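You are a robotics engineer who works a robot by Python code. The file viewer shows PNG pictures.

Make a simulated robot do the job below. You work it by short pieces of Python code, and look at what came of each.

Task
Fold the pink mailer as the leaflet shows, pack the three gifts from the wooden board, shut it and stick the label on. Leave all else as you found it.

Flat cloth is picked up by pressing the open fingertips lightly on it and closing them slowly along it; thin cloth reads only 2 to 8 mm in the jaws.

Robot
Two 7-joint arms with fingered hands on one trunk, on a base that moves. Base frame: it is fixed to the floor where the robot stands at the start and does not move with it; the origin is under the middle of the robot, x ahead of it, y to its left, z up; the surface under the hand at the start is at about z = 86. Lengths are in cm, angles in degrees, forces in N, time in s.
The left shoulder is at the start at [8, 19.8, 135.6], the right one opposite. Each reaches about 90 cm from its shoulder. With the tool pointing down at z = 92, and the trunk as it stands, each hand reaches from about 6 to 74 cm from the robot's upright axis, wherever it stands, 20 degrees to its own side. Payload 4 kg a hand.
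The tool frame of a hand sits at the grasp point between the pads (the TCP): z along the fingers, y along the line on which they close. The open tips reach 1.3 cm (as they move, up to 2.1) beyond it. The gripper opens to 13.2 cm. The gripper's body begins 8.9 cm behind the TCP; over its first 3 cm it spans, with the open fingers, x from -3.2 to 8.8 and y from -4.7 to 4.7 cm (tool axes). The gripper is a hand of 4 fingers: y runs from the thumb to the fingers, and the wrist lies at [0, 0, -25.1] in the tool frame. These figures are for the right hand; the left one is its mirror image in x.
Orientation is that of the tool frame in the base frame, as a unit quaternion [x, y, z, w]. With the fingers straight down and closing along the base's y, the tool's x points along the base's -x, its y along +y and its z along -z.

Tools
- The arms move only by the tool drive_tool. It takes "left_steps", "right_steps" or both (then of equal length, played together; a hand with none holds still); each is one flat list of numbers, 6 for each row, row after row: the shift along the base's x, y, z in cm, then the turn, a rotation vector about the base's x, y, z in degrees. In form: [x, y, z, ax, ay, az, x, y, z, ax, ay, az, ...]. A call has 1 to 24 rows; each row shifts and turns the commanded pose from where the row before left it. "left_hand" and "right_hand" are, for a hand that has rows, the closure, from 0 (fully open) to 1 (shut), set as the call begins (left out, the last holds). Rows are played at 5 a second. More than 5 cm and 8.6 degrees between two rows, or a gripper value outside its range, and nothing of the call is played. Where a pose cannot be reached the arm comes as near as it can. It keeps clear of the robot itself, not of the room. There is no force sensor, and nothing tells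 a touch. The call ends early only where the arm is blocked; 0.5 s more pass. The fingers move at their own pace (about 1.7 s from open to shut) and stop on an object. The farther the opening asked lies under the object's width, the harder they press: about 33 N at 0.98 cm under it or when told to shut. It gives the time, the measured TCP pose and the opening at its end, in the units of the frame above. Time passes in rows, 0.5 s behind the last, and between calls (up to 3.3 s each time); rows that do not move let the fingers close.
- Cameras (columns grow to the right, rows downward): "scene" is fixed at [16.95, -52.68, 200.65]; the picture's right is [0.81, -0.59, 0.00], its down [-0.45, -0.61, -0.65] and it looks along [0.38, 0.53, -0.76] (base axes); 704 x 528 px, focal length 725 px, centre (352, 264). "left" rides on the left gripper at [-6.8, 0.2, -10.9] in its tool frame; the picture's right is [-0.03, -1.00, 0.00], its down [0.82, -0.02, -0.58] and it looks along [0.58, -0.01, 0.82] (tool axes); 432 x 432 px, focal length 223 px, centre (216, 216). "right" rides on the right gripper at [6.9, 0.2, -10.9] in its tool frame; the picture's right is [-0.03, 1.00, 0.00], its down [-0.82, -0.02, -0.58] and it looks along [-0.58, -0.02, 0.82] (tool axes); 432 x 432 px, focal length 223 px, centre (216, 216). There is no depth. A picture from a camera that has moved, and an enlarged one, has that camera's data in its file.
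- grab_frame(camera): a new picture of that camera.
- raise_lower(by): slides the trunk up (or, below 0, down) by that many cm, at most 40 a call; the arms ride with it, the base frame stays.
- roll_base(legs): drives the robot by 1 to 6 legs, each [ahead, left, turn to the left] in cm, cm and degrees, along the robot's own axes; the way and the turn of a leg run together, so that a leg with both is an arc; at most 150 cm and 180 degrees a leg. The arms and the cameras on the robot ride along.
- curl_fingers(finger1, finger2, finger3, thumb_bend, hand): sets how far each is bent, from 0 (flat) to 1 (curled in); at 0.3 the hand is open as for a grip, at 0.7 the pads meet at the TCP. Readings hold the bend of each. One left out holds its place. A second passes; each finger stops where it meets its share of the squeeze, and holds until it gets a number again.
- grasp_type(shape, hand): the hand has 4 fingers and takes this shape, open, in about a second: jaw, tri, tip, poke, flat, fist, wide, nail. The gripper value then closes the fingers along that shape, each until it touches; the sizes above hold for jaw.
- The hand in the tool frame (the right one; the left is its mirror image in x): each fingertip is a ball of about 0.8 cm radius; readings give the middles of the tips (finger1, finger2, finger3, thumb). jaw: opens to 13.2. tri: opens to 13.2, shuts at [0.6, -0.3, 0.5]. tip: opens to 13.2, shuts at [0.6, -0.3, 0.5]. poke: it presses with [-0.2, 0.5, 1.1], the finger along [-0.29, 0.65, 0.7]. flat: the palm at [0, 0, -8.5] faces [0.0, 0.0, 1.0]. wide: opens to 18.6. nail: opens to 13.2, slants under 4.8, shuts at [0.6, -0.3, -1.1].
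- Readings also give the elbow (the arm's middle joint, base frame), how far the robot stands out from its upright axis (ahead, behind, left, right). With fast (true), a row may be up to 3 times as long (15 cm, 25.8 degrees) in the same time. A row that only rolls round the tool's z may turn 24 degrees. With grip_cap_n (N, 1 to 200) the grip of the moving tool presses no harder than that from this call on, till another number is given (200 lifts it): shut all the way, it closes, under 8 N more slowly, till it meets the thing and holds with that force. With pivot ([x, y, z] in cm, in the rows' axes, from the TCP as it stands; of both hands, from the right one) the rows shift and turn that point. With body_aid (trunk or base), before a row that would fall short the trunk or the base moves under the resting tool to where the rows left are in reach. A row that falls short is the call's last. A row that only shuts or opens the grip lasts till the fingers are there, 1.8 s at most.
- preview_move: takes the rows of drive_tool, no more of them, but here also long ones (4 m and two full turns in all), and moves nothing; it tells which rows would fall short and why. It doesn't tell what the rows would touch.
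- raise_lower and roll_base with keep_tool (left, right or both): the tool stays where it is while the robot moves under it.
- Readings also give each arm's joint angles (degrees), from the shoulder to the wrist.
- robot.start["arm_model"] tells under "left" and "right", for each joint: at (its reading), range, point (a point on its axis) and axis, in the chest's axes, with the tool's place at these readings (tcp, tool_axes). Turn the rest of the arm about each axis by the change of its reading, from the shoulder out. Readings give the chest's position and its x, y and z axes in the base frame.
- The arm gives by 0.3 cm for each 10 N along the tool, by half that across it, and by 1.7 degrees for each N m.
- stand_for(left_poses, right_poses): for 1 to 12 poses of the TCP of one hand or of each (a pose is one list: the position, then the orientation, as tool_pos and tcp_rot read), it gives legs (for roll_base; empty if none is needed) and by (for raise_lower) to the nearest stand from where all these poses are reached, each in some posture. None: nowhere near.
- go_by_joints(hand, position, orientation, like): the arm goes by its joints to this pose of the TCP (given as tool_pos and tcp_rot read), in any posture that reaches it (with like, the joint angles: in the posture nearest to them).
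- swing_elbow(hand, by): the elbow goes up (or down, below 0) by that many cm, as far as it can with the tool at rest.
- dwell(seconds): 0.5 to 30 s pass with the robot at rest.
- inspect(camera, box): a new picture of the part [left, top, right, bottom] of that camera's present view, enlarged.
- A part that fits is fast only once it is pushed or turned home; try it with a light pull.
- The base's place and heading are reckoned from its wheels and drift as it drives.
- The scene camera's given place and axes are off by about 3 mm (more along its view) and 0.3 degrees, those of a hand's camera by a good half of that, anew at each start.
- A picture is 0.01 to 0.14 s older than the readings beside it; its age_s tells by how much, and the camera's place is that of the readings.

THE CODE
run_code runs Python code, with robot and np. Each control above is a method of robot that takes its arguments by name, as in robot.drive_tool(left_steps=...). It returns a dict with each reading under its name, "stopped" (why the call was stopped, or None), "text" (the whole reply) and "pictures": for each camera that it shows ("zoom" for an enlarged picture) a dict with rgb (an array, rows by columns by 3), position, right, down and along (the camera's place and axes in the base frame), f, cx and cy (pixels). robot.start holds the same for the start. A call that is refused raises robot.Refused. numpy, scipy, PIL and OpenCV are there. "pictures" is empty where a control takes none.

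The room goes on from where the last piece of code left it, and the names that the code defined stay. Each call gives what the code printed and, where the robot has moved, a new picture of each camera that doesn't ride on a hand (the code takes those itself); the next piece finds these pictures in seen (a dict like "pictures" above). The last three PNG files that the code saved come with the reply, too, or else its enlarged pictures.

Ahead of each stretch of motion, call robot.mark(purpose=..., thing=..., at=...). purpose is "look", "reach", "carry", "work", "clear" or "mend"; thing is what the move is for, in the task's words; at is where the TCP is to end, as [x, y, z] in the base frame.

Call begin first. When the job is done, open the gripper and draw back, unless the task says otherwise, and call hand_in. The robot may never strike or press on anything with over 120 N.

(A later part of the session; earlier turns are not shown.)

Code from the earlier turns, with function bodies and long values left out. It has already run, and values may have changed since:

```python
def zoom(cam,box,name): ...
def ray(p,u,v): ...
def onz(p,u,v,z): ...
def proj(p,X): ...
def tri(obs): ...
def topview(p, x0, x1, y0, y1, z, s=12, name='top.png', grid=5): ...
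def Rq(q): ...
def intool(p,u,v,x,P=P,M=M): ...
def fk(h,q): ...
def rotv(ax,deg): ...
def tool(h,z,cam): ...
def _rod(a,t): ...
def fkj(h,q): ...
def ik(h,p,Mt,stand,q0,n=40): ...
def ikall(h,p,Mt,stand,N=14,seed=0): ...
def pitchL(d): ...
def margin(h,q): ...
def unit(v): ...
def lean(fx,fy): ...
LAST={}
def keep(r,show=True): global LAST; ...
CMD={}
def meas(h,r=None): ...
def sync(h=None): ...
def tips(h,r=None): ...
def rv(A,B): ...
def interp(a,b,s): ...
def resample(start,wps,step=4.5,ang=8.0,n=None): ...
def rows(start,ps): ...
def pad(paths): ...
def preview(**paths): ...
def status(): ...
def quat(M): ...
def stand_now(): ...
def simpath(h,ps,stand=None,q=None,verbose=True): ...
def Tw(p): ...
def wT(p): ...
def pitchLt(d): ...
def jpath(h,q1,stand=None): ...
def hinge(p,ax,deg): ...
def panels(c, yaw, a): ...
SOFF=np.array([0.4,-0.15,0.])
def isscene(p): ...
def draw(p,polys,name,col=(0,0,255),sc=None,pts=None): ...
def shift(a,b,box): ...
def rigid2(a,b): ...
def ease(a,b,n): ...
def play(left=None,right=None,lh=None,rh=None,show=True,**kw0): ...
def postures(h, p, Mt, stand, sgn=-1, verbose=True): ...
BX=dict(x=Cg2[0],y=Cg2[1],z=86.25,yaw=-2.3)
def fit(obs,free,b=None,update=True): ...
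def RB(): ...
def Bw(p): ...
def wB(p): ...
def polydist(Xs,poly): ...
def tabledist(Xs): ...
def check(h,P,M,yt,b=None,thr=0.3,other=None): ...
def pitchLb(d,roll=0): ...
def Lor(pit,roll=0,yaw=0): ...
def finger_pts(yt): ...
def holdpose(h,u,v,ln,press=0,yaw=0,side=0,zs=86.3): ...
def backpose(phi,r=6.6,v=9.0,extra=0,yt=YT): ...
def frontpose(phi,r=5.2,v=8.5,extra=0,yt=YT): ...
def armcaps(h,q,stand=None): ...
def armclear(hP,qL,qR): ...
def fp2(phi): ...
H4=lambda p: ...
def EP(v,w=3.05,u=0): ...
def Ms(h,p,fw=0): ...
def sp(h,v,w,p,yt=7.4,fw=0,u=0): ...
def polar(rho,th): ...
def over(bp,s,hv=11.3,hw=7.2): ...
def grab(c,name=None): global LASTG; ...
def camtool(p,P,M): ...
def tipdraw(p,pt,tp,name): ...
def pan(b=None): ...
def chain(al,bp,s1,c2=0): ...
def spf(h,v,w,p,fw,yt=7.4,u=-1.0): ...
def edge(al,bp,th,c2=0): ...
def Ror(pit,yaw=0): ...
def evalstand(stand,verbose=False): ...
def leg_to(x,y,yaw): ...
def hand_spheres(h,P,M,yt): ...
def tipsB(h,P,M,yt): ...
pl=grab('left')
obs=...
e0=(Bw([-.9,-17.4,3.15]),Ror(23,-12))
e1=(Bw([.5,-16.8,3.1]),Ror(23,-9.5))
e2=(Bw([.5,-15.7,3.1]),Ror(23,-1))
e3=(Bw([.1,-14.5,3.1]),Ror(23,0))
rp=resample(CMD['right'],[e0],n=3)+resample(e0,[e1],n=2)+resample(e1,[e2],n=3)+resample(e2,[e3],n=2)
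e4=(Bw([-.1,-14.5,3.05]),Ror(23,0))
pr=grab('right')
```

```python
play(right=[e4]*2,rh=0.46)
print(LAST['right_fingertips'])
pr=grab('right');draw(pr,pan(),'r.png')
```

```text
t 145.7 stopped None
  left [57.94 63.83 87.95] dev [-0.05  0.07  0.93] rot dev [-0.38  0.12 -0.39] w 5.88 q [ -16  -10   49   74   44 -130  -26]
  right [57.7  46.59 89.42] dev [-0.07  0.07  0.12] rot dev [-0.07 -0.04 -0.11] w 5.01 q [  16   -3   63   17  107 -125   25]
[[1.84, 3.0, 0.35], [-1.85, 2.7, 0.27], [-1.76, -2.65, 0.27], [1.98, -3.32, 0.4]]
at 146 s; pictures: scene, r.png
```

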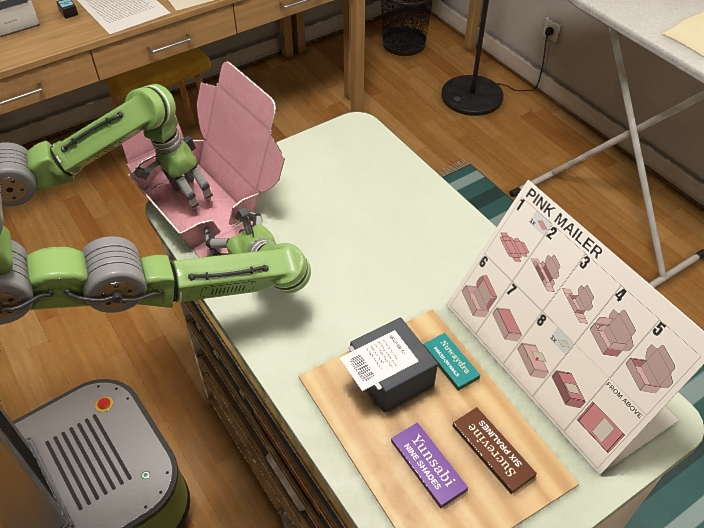

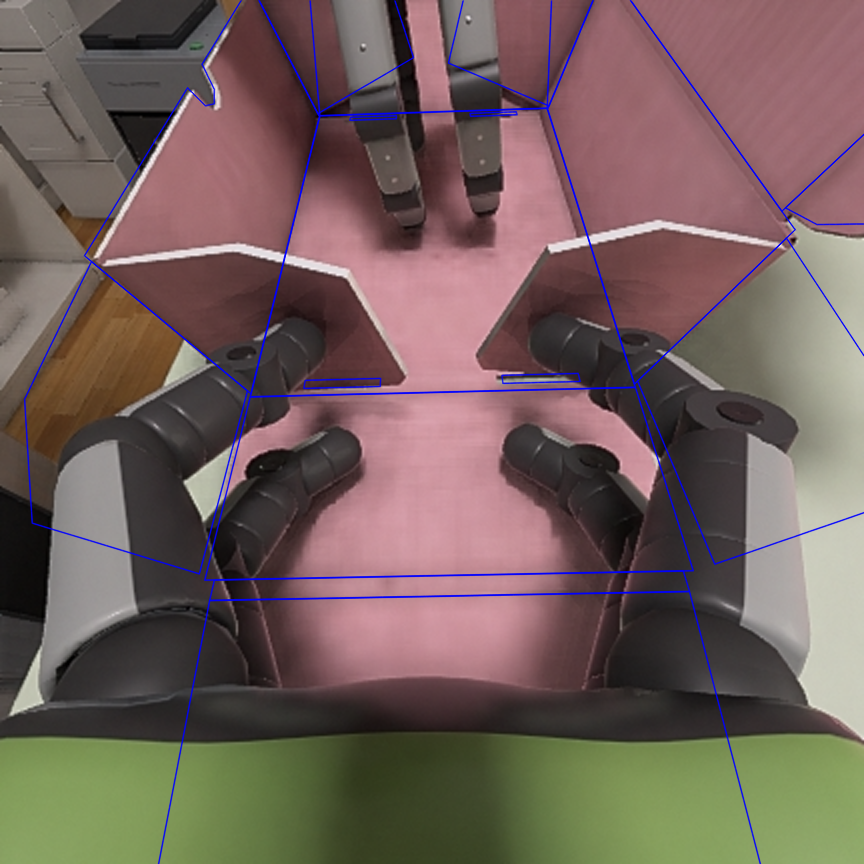

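```python
e5=(Bw([-.1,-7.9,3.05]),Ror(23,0))
play(right=[e4]*2+ease(e4,e5,7)+[e5]*2)
print(LAST['right_fingertips'])
pr=grab('right');draw(pr,pan(),'r.png')
```

```text
t 148.3 stopped None
  left [58.02 64.08 88.13] dev [0.03 0.32 1.11] rot dev [-0.49  0.01 -0.4 ] w 6.03 q [ -16  -10   49   74   44 -130  -26]
  right [57.55 53.15 89.32] dev [-0.03  0.03  0.02] rot dev [-0.14  0.03 -0.07] w 6.74 q [   8   -8   64   22  103 -114   24]
[[1.8, 4.21, 0.55], [-1.81, 4.16, 0.42], [-1.77, -4.1, 0.54], [2.0, -4.24, 0.49]]
at 148 s; pictures: scene, r.png
```

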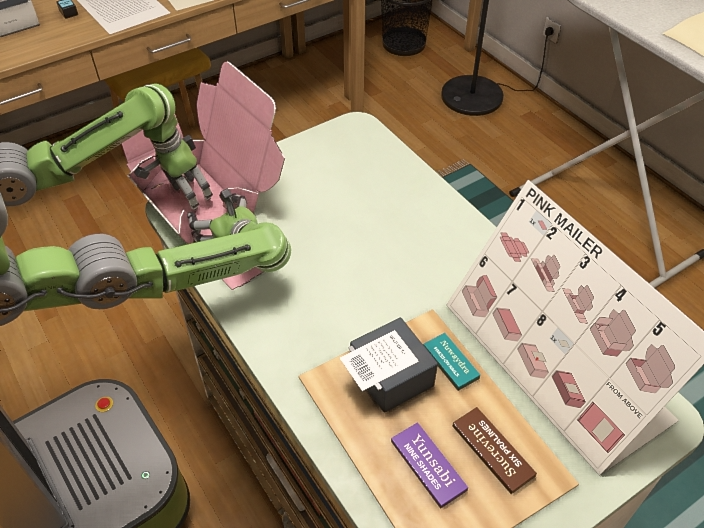

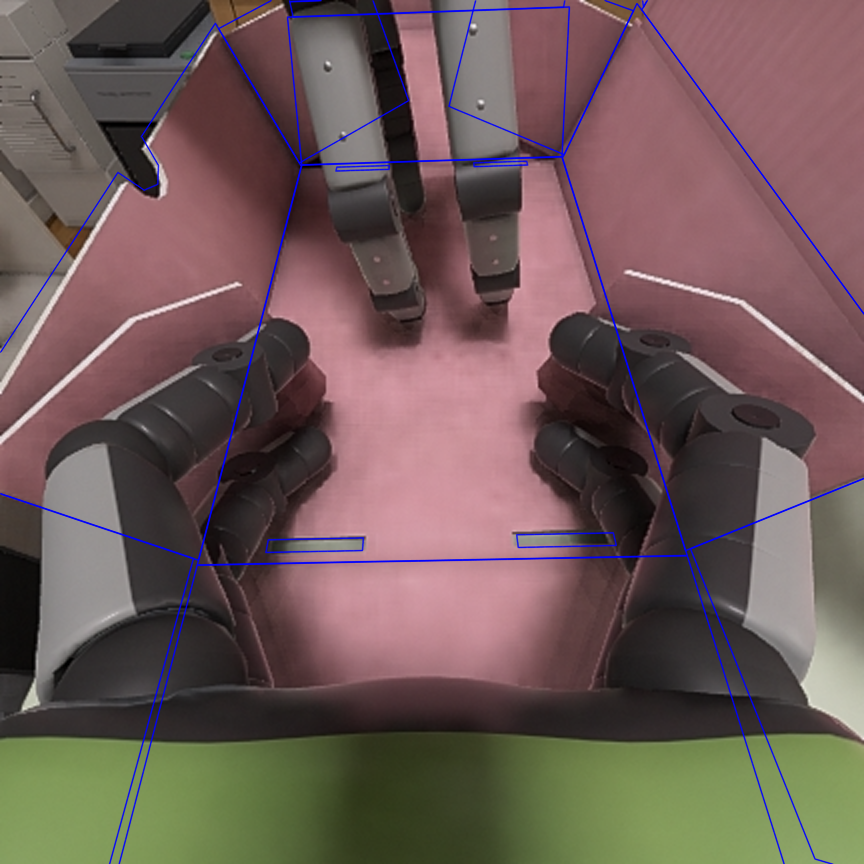

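```python
e6=(Bw([-.1,-14.6,3.0]),Ror(23,0))
robot.mark(purpose='reach',thing='front and back walls of the pink mailer',at=[float(x) for x in Bw([0,-10,2.7])])
play(right=ease(e5,e6,5))
keep(robot.grasp_type(shape='wide',hand='right'),False);status()
print(LAST['right_fingertips'],LAST['right_bend'])
BX.update(efR=75,ebR=75)
pr=grab('right');draw(pr,pan(),'r.png')
```

```text
t 149.8 stopped None
  left [58.02 64.05 88.14] dev [0.03 0.29 1.12] rot dev [-0.5   0.01 -0.29] w 6.01 q [ -16  -10   49   74   44 -130  -26]
  right [57.71 46.44 89.41] dev [-0.07  0.02  0.16] rot dev [-0.07  0.05 -0.25] w 6.77 q [  16   -2   62   17  107 -125   25]
t 150.7 stopped None
  left [58.02 64.06 88.11] dev [0.03 0.3  1.09] rot dev [-0.28  0.01 -0.16] w 6.01 q [ -16  -10   49   74   44 -130  -26]
  right [57.71 46.49 89.4 ] dev [-0.07  0.07  0.15] rot dev [-0.07  0.05 -0.25] w 16.52 q [  16   -2   62   17  107 -125   25]
[[1.79, 10.02, -1.19], [-1.8, 10.01, -1.16], [-1.83, -10.06, -1.22], [1.85, -9.84, -1.04]] [0.03, 0.03, 0.03, 0.17]
at 151 s; pictures: scene, r.png
```

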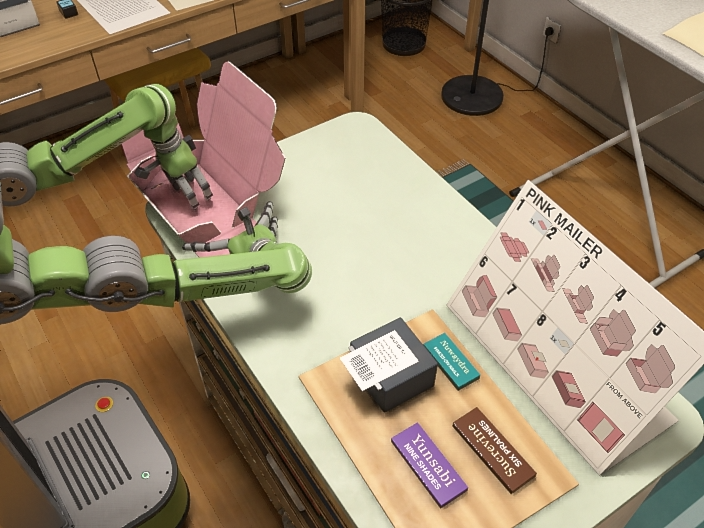

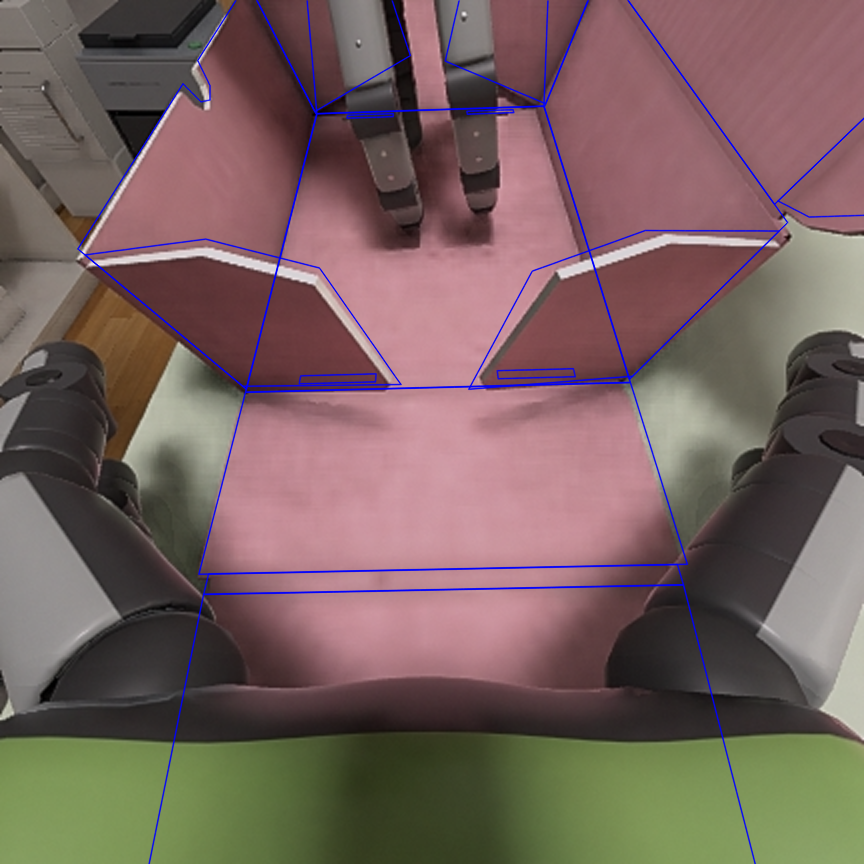

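```python
obs=[(pr,'ebR',1,779,242),(pr,'ebR',2,668,239),(pr,'ebR',3,560,275),(pr,'ebR',4,482,385),(pr,'efR',1,90,263),(pr,'efR',2,205,252),(pr,'efR',3,317,281),(pr,'efR',4,390,385),(pr,'base',0,243,393),(pr,'base',1,624,383),(pr,'base',2,537,108),(pr,'base',3,313,115),(pr,'oR',3,199,575),(pr,'oR',2,677,567)]
fit(obs,['x','y','yaw','f','b','efR','ebR'])
g0=(Bw([0,-12.3,2.65]),Ror(23,0));g1=(Bw([0,-10.0,2.65]),Ror(23,0))
print(check('right',*g1,10.1),tipsB('right',*g1,10.1))
robot.mark(purpose='work',thing='front and back walls of the pink mailer',at=[float(x) for x in g1[0]])
play(right=resample(CMD['right'],[g0,g1],n=5))
pr0=grab('right','r0.png')
keep(robot.curl_fingers(finger1=.32,finger2=.32,finger3=.32,thumb_bend=.32,hand='right'),False);status()
print(LAST['right_fingertips'],LAST['right_bend'])
pr=grab('right');draw(pr,pan(),'r.png')
```

```text
{'x': 57.23, 'y': 60.98, 'yaw': 1.91, 'f': 72.62, 'b': 70.02, 'efR': 73.38, 'ebR': 70.85} res [ 6.7 -6.7  2.8 -5.8 -2.  -1.3 -7.4  8.9 -8.  -8.  -0.7 -5.9  0.9 -1.6  6.2  8.5 -2.4  0.7  1.7 -0.5  2.6 -1.7 -0.5 -0.7 -5.4  1.4  5.4 -2.8]
fc-_shaft/f -0.5, fc-_tip/f 0.2, fc+_shaft/b -0.6, fc+_tip/b -0.0, fc-_shaft/efR -0.5, fc+_shaft/ebR -0.6, fc+_tip/ebR 0.3 [[ 10.1  -10.49   4.81]
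 [-10.1  -10.49   4.81]
 [ 10.1  -11.9    1.5 ]
 [-10.1  -11.9    1.5 ]]
t 152.2 stopped None
  left [57.95 63.95 88.1 ] dev [-0.04  0.19  1.08] rot dev [-0.74 -0.11 -0.2 ] w 6.02 q [ -16  -10   49   74   44 -129  -26]
  right [57.39 51.08 88.91] dev [-0.17  0.09  0.01] rot dev [ 0.09  0.07 -0.11] w 18.54 q [  10   -6   63   20  104 -118   23]
t 153.6 stopped None
  left [57.96 63.92 88.09] dev [-0.03  0.16  1.07] rot dev [-0.4   0.01 -0.17] w 6.0 q [ -16  -10   49   74   44 -130  -26]
  right [57.68 50.84 89.03] dev [ 0.12 -0.15  0.13] rot dev [-0.02 -0.27 -0.62] w 16.92 q [  11   -6   64   20  104 -117   23]
[[1.76, 9.3, -0.5], [-1.72, 8.37, 0.06], [-1.76, -8.1, 0.11], [1.89, -9.21, -0.4]] [0.11, 0.21, 0.23, 0.18]
at 154 s; pictures: scene, r0.png, r.png
```

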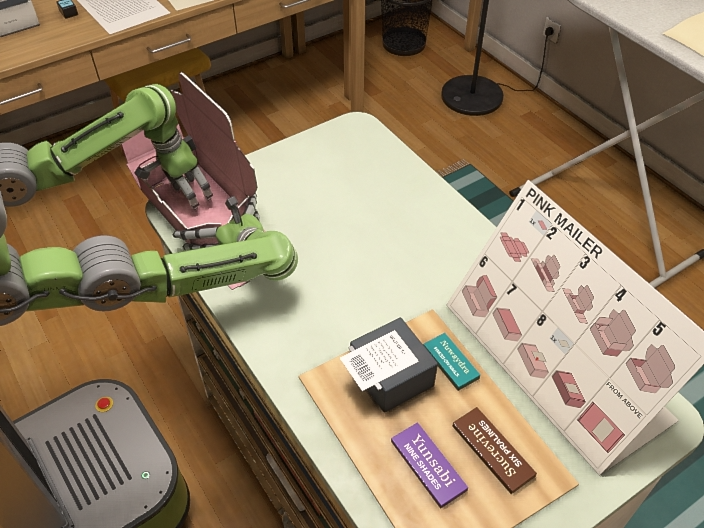

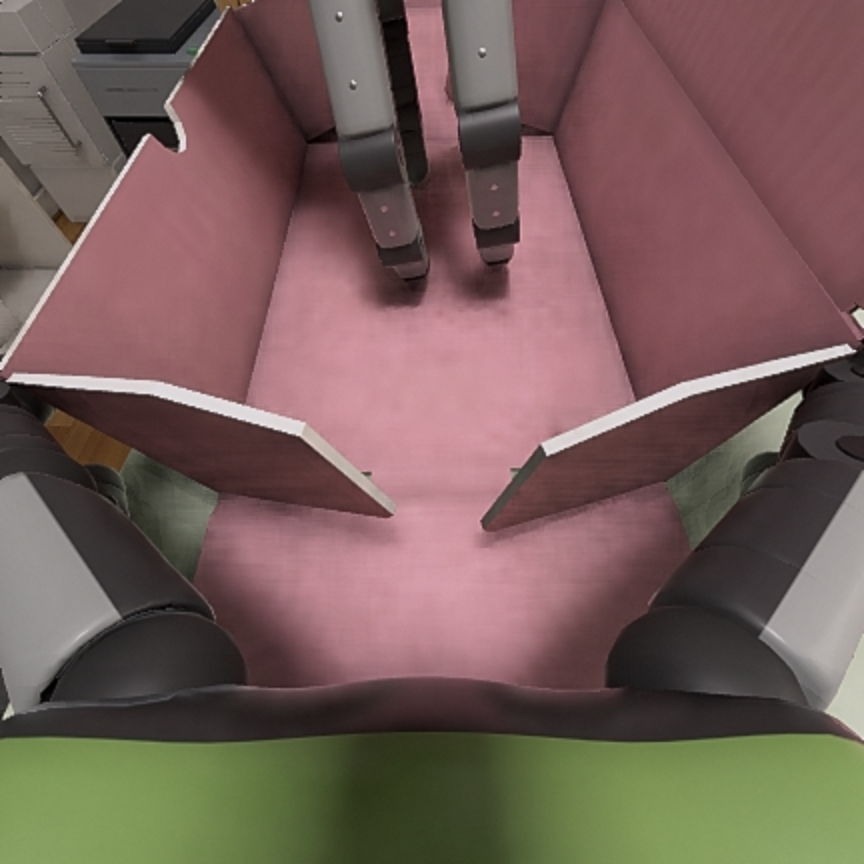

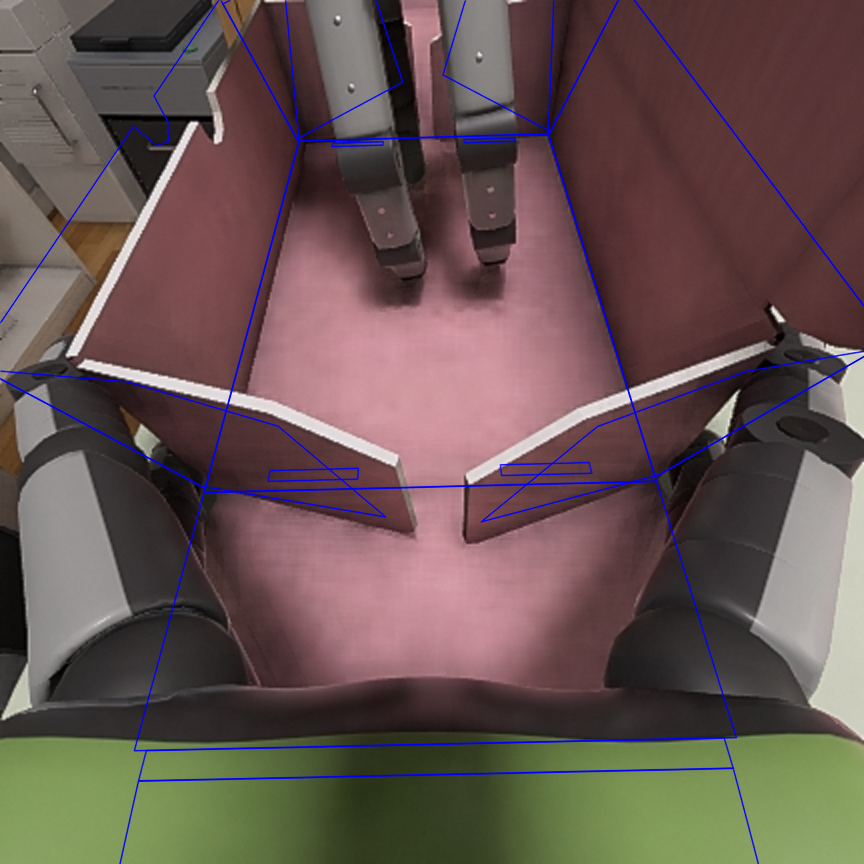

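```python
obs=[(pr,'ebR',1,768,347),(pr,'ebR',2,580,411),(pr,'ebR',3,468,481),(pr,'ebR',4,466,541),(pr,'efR',1,82,364),(pr,'efR',2,272,406),(pr,'efR',3,398,461),(pr,'efR',4,413,532),(pr,'f',2,195,123),(pr,'base',2,551,134),(pr,'base',3,301,141)]
fit(obs,['x','y','yaw','f','b','efR','ebR'])
ps=grab('scene');draw(ps,pan(),'s.png');pl=grab('left');draw(pl,pan(),'l.png')
zoom('scene',[110,60,310,260],'z.png')
```

```text
{'x': 57.45, 'y': 60.97, 'yaw': 2.22, 'f': 89.52, 'b': 93.85, 'efR': 74.72, 'ebR': 72.77} res [ 7.8 -8.  -3.1  1.6 -5.9 -1.3  0.4  5.  -8.4 -3.9  3.1  0.2  4.3  0.4  2.4  3.1 -0.7 -8.2 -0.2 -0.3  0.6  0.6]
at 154 s; pictures: s.png, l.png, z.png
```

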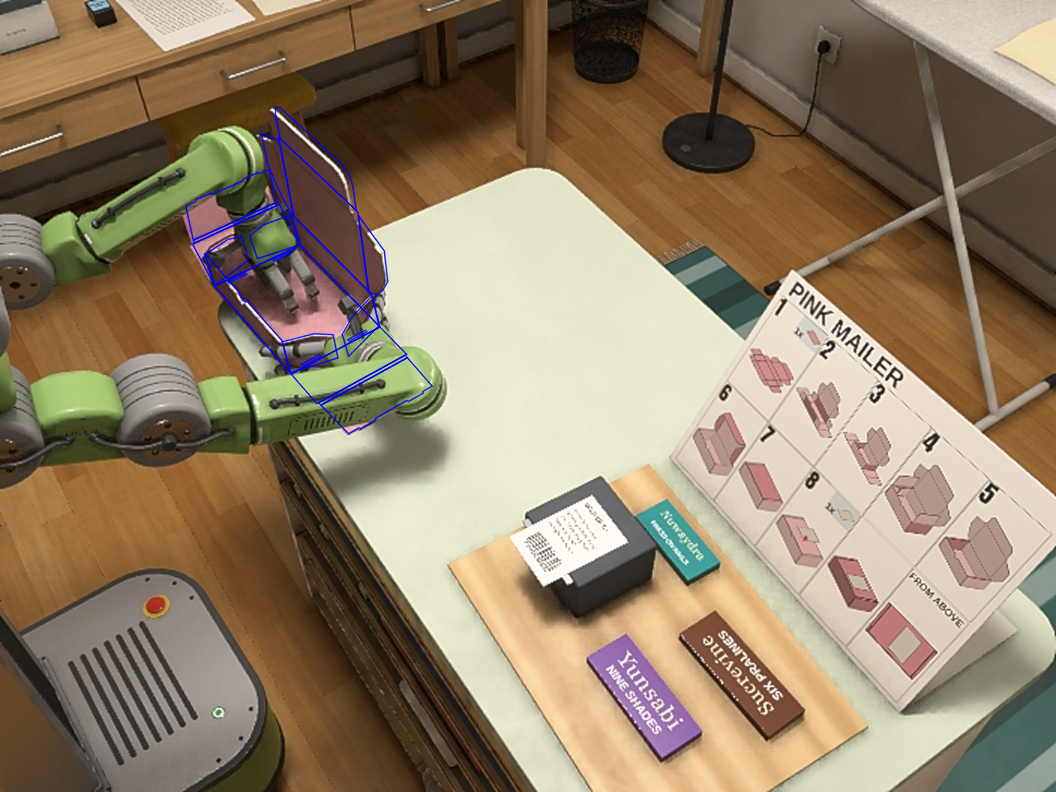

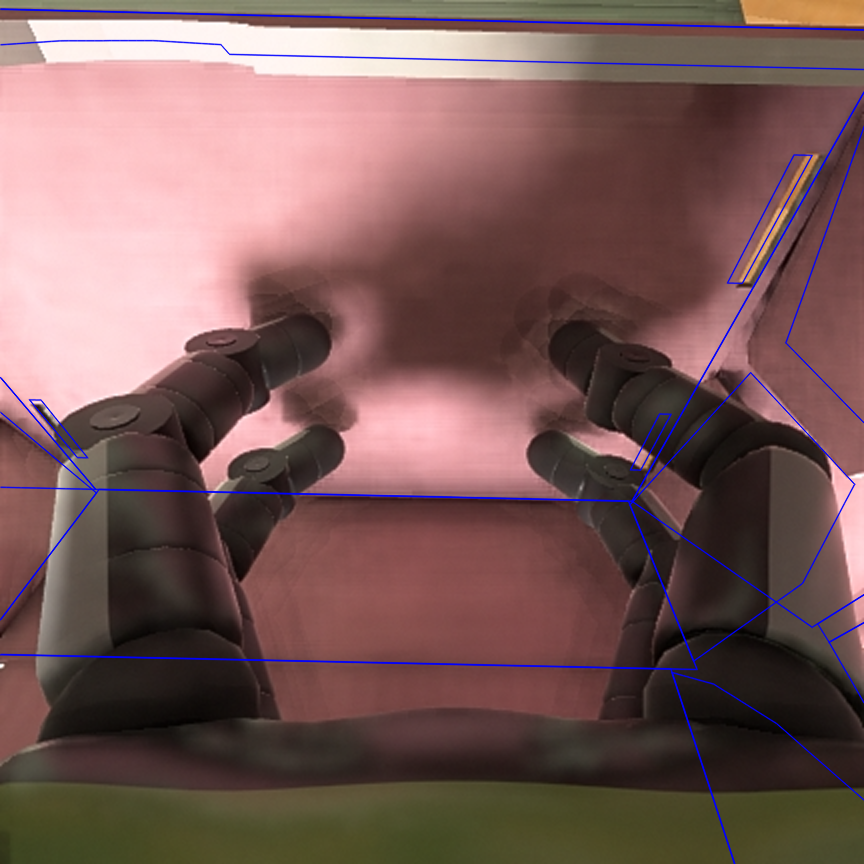

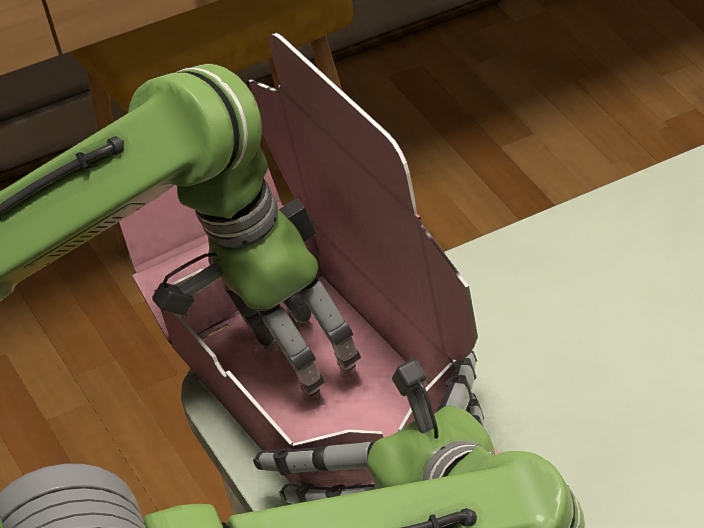

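```python
z1=zoom('right',[300,80,432,212],'z1.png')
z2=zoom('scene',[150,60,270,180],'z2.png')
z3=zoom('right',[150,0,330,110],'z3.png')
print(z1['rgb'].shape,z2['rgb'].shape,z3['rgb'].shape)
```

```text
(432, 432, 3) (528, 704, 3) (432, 432, 3)
at 154 s; pictures: z1.png, z2.png, z3.png
```

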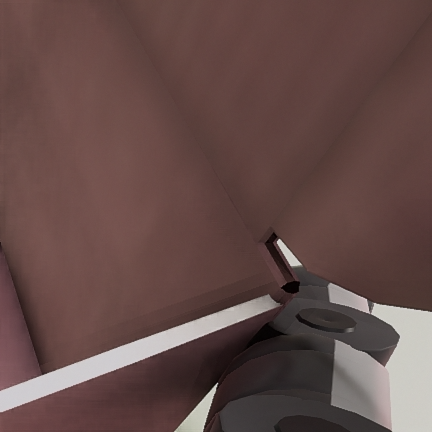

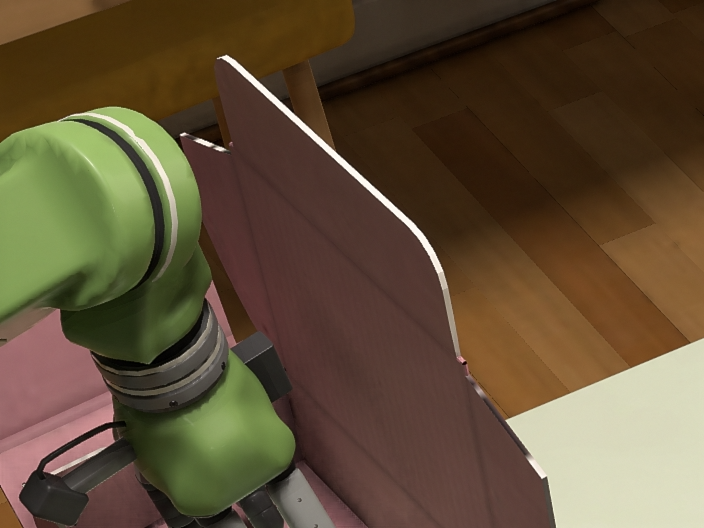

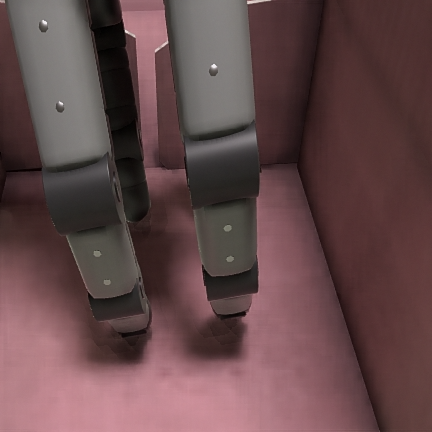

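```python
def ray(p,u,v):
    d=p['along']+(u-p['cx'])/p['f']*p['right']+(v-p['cy'])/p['f']*p['down'];return np.array(p['position'],float),unit(d)
def onB(p,u,v,ax,val,off=0):
    o,d=ray(p,u,v);o=wB(o+off);d=RB().T@d;return o+d*(val-o[ax])/d[ax]
print('lid root inner',onB(z1,266,238,1,-10.43),onB(z1,266,238,2,6.7))
print('wall top inner',onB(z1,280,292,1,-11.25),'crease',onB(z1,105,0,2,6.7),onB(z1,190,130,2,6.7))
print('lid side crease',onB(z1,425,10,1,-10.43))
print('floor back',onB(z3,298,165,2,.1),onB(z3,380,430,2,.1))
print('scene lid corners',onB(z2,462,362,1,-10.43,SOFF),onB(z2,230,148,1,10.43,SOFF),onB(z2,184,135,1,16.3,SOFF),onB(z2,543,475,1,-16.3,SOFF),onB(z2,224,58,1,8.5,SOFF))
print('scene lid corners w',onB(z2,462,362,2,21.05,SOFF),onB(z2,230,148,2,21.05,SOFF),onB(z2,184,135,2,18.4,SOFF),onB(z2,543,475,2,18.4,SOFF))
```

```text
lid root inner [  7.02 -10.43   6.62] [  6.93 -10.52   6.7 ]
wall top inner [  6.93 -11.25   6.48] crease [ 6.59 -4.71  6.7 ] [ 6.76 -8.28  6.7 ]
lid side crease [  6.78 -10.43   9.51]
floor back [ 7.21 10.74  0.1 ] [ 7.1  -6.24  0.1 ]
scene lid corners [  6.4  -10.43  21.28] [ 6.35 10.43 20.89] [ 6.54 16.3  18.22] [  6.55 -16.3   18.58] [ 6.19  8.5  27.12]
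scene lid corners w [  6.52 -10.18  21.05] [ 6.26 10.22 21.05] [ 6.44 16.06 18.4 ] [  6.64 -16.12  18.4 ]
at 154 s; pictures: none, as the robot has not moved
```

```python
BX.update(x=57.27,b=92,lid=0,f=89,efL=85,ebL=85,yaw=2.0)
YT=2.45
def K(v,w,p,fw=None,u=-.6,h='left',yt=YT):
    fw=6*np.sin(np.radians(p)) if fw is None else fw
    return sp(h,v,w,p,yt,fw,u)
KS=[(19.3,8.8,20,48,3),(16.8,9.2,20,48,3),(14.0,10.2,27,62,22),(11.07,10.3,40,76,42),(8.7,9.53,51,88,62),(7.75,8.1,70,90,90),(7.52,6.73,82,90,112),(7.48,4.92,90,90,135),(7.48,3.0,90,90,151)]
for v,w,p,al,bp in KS:
    b=dict(BX);c=bp+90-al;b.update(oL=al,beL=c,c2L=max(0,(c-42)/2))
    P,M=K(v,w,p);print((v,w,p),wB(P),np.round(tipsB('left',P,M,YT),1).tolist(),check('left',P,M,YT,b=b,thr=.2,other=('right',*meas('right'),9.0)))
Pl,Ml=CMD['left']
a1=(Pl-Ml[:,2]*9,Ml);a2=(Bw([-2.0,9.5,15.5]),Ms('left',72,9));a3=(Bw([-1.5,18.5,14.5]),Ms('left',42,5));a4=(Bw([-1,21.5,10]),Ms('left',25,3))
lp=resample(CMD['left'],[a1,a2,a3,a4,K(*KS[0][:3])],4,7.5)
for a in lp: print(wB(a[0]),check('left',*a,3.0,thr=1.2))
Q=simpath('left',lp+resample(lp[-1],[K(*k[:3]) for k in KS[1:]],2,6));print(np.round(Q[::2]).astype(int))
```

```text
(19.3, 8.8, 20) [-0.52 20.61  6.67] [[1.2, 19.3, 8.9], [1.4, 21.0, 4.3], [-2.4, 19.3, 8.7], [-2.2, 21.0, 4.1]] 
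(16.8, 9.2, 20) [-0.52 18.11  7.07] [[1.2, 16.8, 9.3], [1.4, 18.5, 4.7], [-2.4, 16.8, 9.1], [-2.2, 18.5, 4.5]] fo+_tip/iL 0.1, fc+_tip/iL 0.1
(14.0, 10.2, 27) [-0.51 15.56  8.25] [[1.2, 14.0, 10.3], [1.4, 16.2, 5.9], [-2.4, 14.0, 10.1], [-2.2, 16.2, 5.8]] fo+_tip/iL 0.0, fc+_tip/iL -0.0
(11.07, 10.3, 40) [-0.5  13.03  8.75] [[1.2, 11.1, 10.4], [1.4, 14.2, 6.7], [-2.4, 11.1, 10.2], [-2.1, 14.2, 6.4]] fo+_tip/iL 0.0, fc+_tip/iL -0.1
(8.7, 9.53, 51) [-0.51 10.92  8.38] [[1.2, 8.7, 9.7], [1.4, 12.5, 6.6], [-2.4, 8.7, 9.4], [-2.1, 12.5, 6.3]] fc-_tip/efL 0.0, fo-_tip/oL -0.0, fc-_tip/oL 0.0, fo-_tip/sL 0.1, fc-_tip/sL 0.2, fo+_tip/iL 0.0, fc+_tip/iL -0.2
(7.75, 8.1, 70) [-0.56 10.22  7.73] [[1.2, 7.8, 8.3], [1.4, 12.4, 6.6], [-2.4, 7.8, 7.9], [-2.2, 12.4, 6.3]] fc-_tip/efL -0.2, fo-_tip/oL 0.1, fc-_tip/oL 0.1, fo-_tip/sL 0.1, fc+_tip/iL -0.2
(7.52, 6.73, 82) [-0.62 10.02  6.88] [[1.2, 7.5, 6.9], [1.3, 12.4, 6.2], [-2.4, 7.5, 6.5], [-2.3, 12.4, 5.9]] fc-_tip/efL -0.2, fo-_tip/ebL 0.2, fo-_tip/oL 0.1, fc-_tip/oL 0.1, fo+_tip/iL 0.2, fc+_tip/iL -0.1
(7.48, 4.92, 90) [-0.65  9.93  5.42] [[1.2, 7.5, 5.1], [1.2, 12.4, 5.1], [-2.4, 7.5, 4.7], [-2.4, 12.4, 4.7]] fc-_tip/efL -0.2, fo-_tip/ebL -0.3, fo-_tip/oL 0.1, fc-_tip/oL 0.1, fo+_tip/iL 0.2, fc+_tip/iL -0.1
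(7.48, 3.0, 90) [-0.65  9.93  3.5 ] [[1.2, 7.5, 3.2], [1.2, 12.4, 3.2], [-2.4, 7.5, 2.8], [-2.4, 12.4, 2.8]] fc-_tip/efL -0.2, fo-_shaft/ebL 0.2, fo-_tip/ebL -0.3, fo-_tip/oL 0.1, fc-_tip/oL 0.1, fc+_tip/iL 0.1
[0.14 2.77 4.66] 
[-0.55  2.76  8.54] 
[-1.11  4.75 11.37] 
[-1.63  7.52 13.77] 
[-1.97 10.12 15.43] 
[-1.84 12.32 15.19] fo-_shaft/iL 0.8, fo-_tip/iL 0.7, fc-_shaft/iL -0.0, fc-_tip/iL 0.2
[-1.72 14.52 14.94] fo-_shaft/iL 1.1, fo-_tip/iL 0.3, fc-_shaft/iL 0.9, fc-_tip/iL 0.1
[-1.6  16.73 14.7 ] 
[-1.46 18.75 14.12] 
[-1.24 20.05 12.18] 
[-1.03 21.35 10.23] 
[-0.52 20.61  6.67] 
left max err 0.00 at 10 qmin [ -18  -28   53    7   45 -157  -53] qmax [  37   14   89   71  125 -127  -17] end [  -7  -23   75   55   45 -127  -36] elbow minz 106
[[ -18  -12   56   71   47 -135  -22]
 [ -12  -22   77   66   60 -143  -19]
 [   6  -28   89   60   83 -149  -25]
 [  21  -23   89   47  102 -151  -32]
 [  31  -11   88   23  116 -155  -39]
 [  37    7   69    7  125 -157  -48]
 [  34   10   56   11  125 -153  -52]
 [  30   -3   70   20  116 -145  -51]
 [  24  -13   79   29  103 -139  -50]
 [  17  -20   82   40   90 -134  -48]
 [  11  -23   82   48   79 -133  -43]
 [   4  -24   81   54   67 -133  -39]
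 [  -3  -24   80   56   54 -132  -35]
 [  -7  -23   75   55   45 -127  -36]]
at 154 s; pictures: none, as the robot has not moved
```

```python
KS=[(19.0,8.9,42,48,3),(16.8,9.2,42,48,3),(14.0,10.2,43,62,22),(11.07,10.3,46,76,42),(8.7,9.53,53,88,62),(7.75,8.1,70,90,90),(7.52,6.73,82,90,112),(7.48,4.92,90,90,135),(7.48,3.0,90,90,151)]
a1=(Pl-Ml[:,2]*9,Ml);a2=(Bw([-2.0,9.5,16.3]),Ms('left',78,9));a3=(Bw([-1.5,17.5,16]),Ms('left',58,6));a4=(Bw([-1,21.2,11.5]),Ms('left',46,5))
lp=resample(CMD['left'],[a1,a2,a3,a4,K(*KS[0][:3])],3.6,7.5)
for a in lp: print(wB(a[0]),check('left',*a,3.0,thr=1.2))
Q=simpath('left',lp+resample(lp[-1],[K(*k[:3]) for k in KS[1:]],2,6));print(np.round(Q[::2]).astype(int))
preview(left=lp)
```

```text
[0.22 2.77 4.19] 
[-0.39  2.76  7.61] 
[-0.93  3.77 10.63] 
[-1.39  6.22 13.05] 
[-1.84  8.67 15.48] 
[-1.88 11.39 16.23] 
[-1.7  14.25 16.12] fc-_tip/iL 1.0
[-1.52 17.12 16.01] 
[-1.24 19.41 13.68] 
[-0.92 21.17 10.86] 
[-0.5  21.01  7.42] 
left max err 0.00 at 7 qmin [ -18  -28   55   23   45 -156  -54] qmax [  32   -3   93   72  107 -127  -17] end [  -7  -23   75   55   45 -127  -36] elbow minz 106
[[ -18  -12   55   72   46 -134  -22]
 [ -16  -20   75   65   55 -143  -17]
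 [  -3  -28   90   61   72 -149  -20]
 [  15  -25   92   52   93 -154  -26]
 [  28  -15   88   33  106 -154  -38]
 [  32   -3   73   23  104 -146  -54]
 [  28  -10   80   24  101 -141  -53]
 [  23  -16   83   31   97 -137  -50]
 [  14  -22   83   44   85 -133  -46]
 [   8  -24   82   51   73 -133  -41]
 [   0  -24   81   55   60 -133  -37]
 [  -7  -23   78   55   47 -131  -34]]
every row is in reach
left fingertips at the last pose, as now bent (base frame): [[54.2, 79.2, 96.1], [57.8, 79.3, 96.3], [58.0, 84.3, 90.7], [54.4, 84.1, 90.6]]
at 154 s; pictures: scene
```

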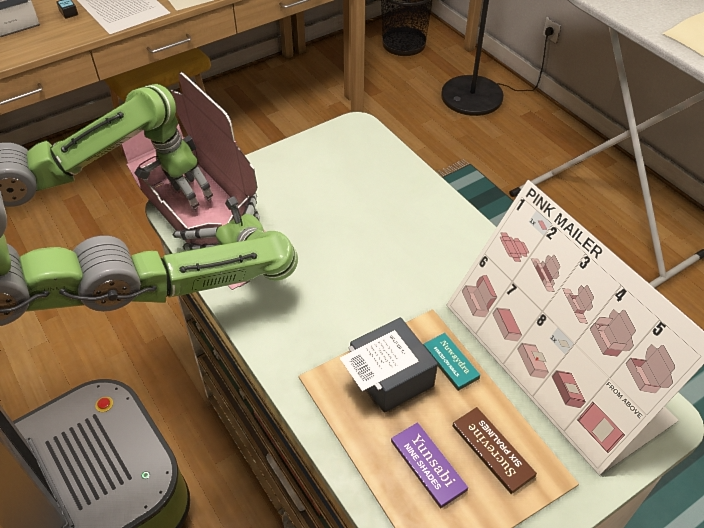

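```python
robot.mark(purpose='reach',thing='left side wall of the pink mailer',at=[float(x) for x in lp[-1][0]])
play(left=[interp(CMD['left'],lp[0],.4)]+lp[:6],lh=0.75)
print(LAST['right_fingertips'],LAST['left_fingertips'])
pl=grab('left');draw(pl,pan(),'l.png');pr=grab('right');draw(pr,pan(),'r.png')
```

```text
t 156.2 stopped None
  left [ 55.07  72.46 102.34] dev [ 0.08  0.17 -0.14] rot dev [-0.14  0.05  0.15] w 3.18 q [   7  -27   90   62   87 -157  -19]
  right [57.65 51.21 88.87] dev [ 0.09  0.22 -0.03] rot dev [-0.13 -0.29 -0.15] w 16.73 q [  10   -6   64   20  104 -118   23]
[[1.77, 9.13, -0.32], [-1.81, 8.15, 0.23], [-1.78, -8.17, 0.07], [1.9, -9.11, -0.32]] [[-1.8, 2.43, 0.65], [1.86, 2.48, 0.57], [1.83, -2.39, 0.45], [-1.79, -2.42, 0.55]]
at 156 s; pictures: scene, l.png, r.png
```

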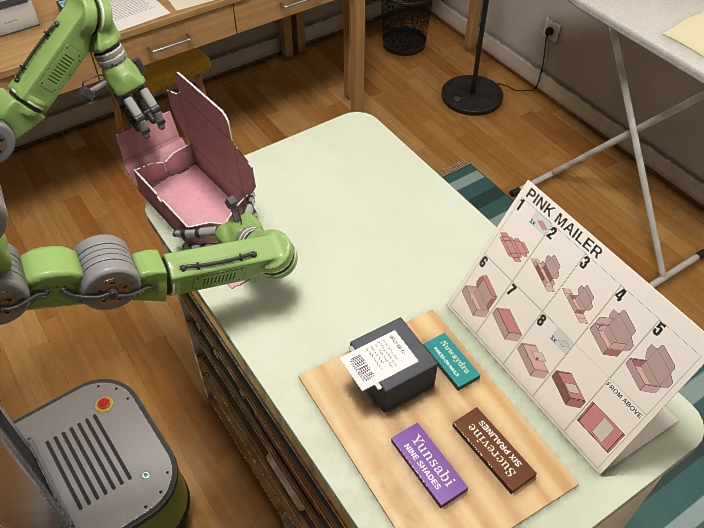

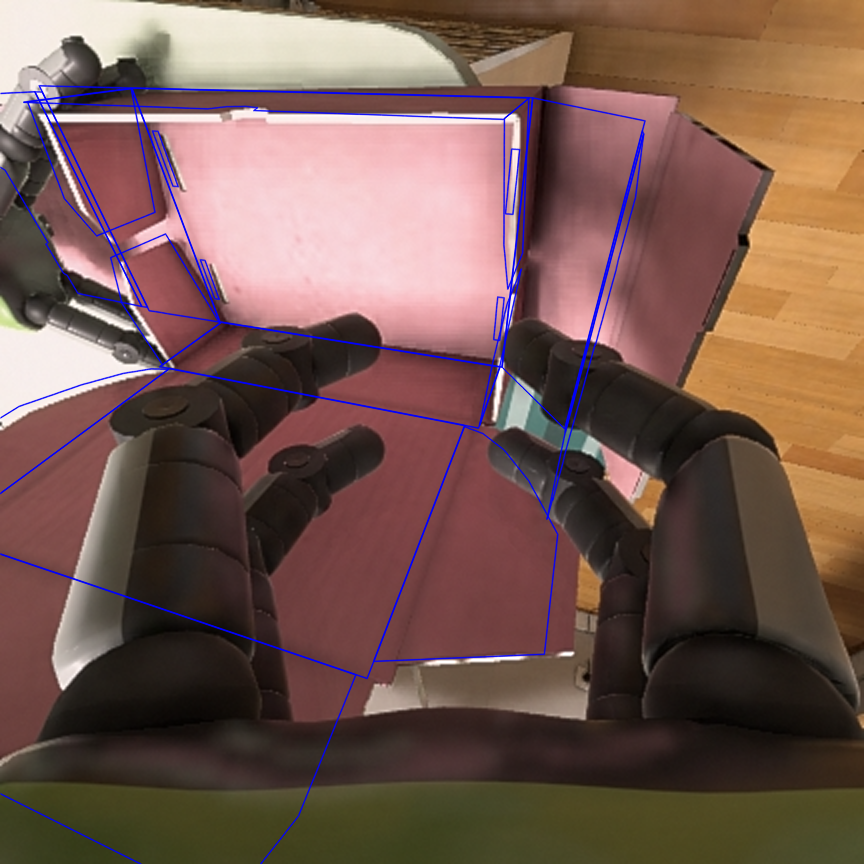

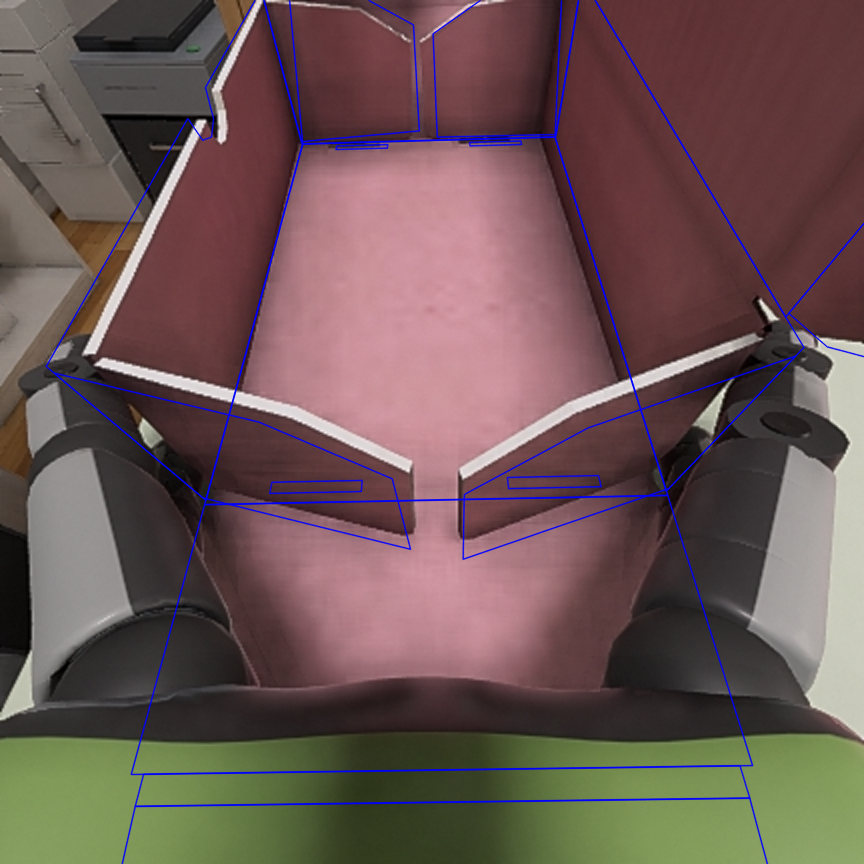

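```python
zl=zoom('left',[230,20,430,280],'zl.png')
obs=[(pl,'oL',0,545,86),(pl,'oL',3,678,98),(pl,'iL',11,770,172),(pl,'iL',2,638,497),(pl,'dL',5,573,654),(pl,'lid',2,391,683),(pl,'base',1,229,325),(pl,'base',0,140,88),(pl,'f',7,518,118),(pl,'b',3,493,428),(pr,'base',2,545,138),(pr,'base',3,303,144),(pr,'f',1,90,355),(pr,'f',2,202,121),(pr,'lid',0,760,298),(pr,'ebR',3,462,474),(pr,'efR',3,412,467)]
fit(obs,['x','y','yaw','f','b','oL','beL','lid','efR','ebR'])
draw(pl,pan(),'l.png');draw(pr,pan(),'r.png')
print([np.round(wB(p),1).tolist() for p in pan()['iL'][[0,1,2,11]]],[np.round(wB(p),1).tolist() for p in pan()['dL']])
```

```text
{'x': 57.38, 'y': 61.49, 'yaw': 3.56, 'f': 90.41, 'b': 97.26, 'oL': 32.76, 'beL': 46.32, 'lid': -7.73, 'efR': 72.85, 'ebR': 75.01} res [ -4.7   7.2  12.3   6.5   3.3   1.4  -6.6   9.4  -6.8   0.2  -5.3  -1.1   0.4   3.1  -0.2   9.8  -5.7   1.3  17.5 -61.7   5.   -7.   -2.5  -2.7
  -7.   -1.6  -1.4  -7.6  -0.1  -2.7  -0.7   0.3   7.5   2.3]
[[-7.1, 17.4, 4.3], [7.2, 17.4, 4.3], [6.9, 18.7, 10.8], [-6.8, 18.7, 10.8]] [[6.6, 10.4, 6.8], [6.6, 11.6, 7.1], [6.6, 13.0, 8.1], [6.6, 14.6, 10.0], [6.6, 16.3, 12.9], [6.7, 16.3, 18.4], [6.7, 10.4, 20.4]]
at 156 s; pictures: zl.png, l.png, r.png
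```

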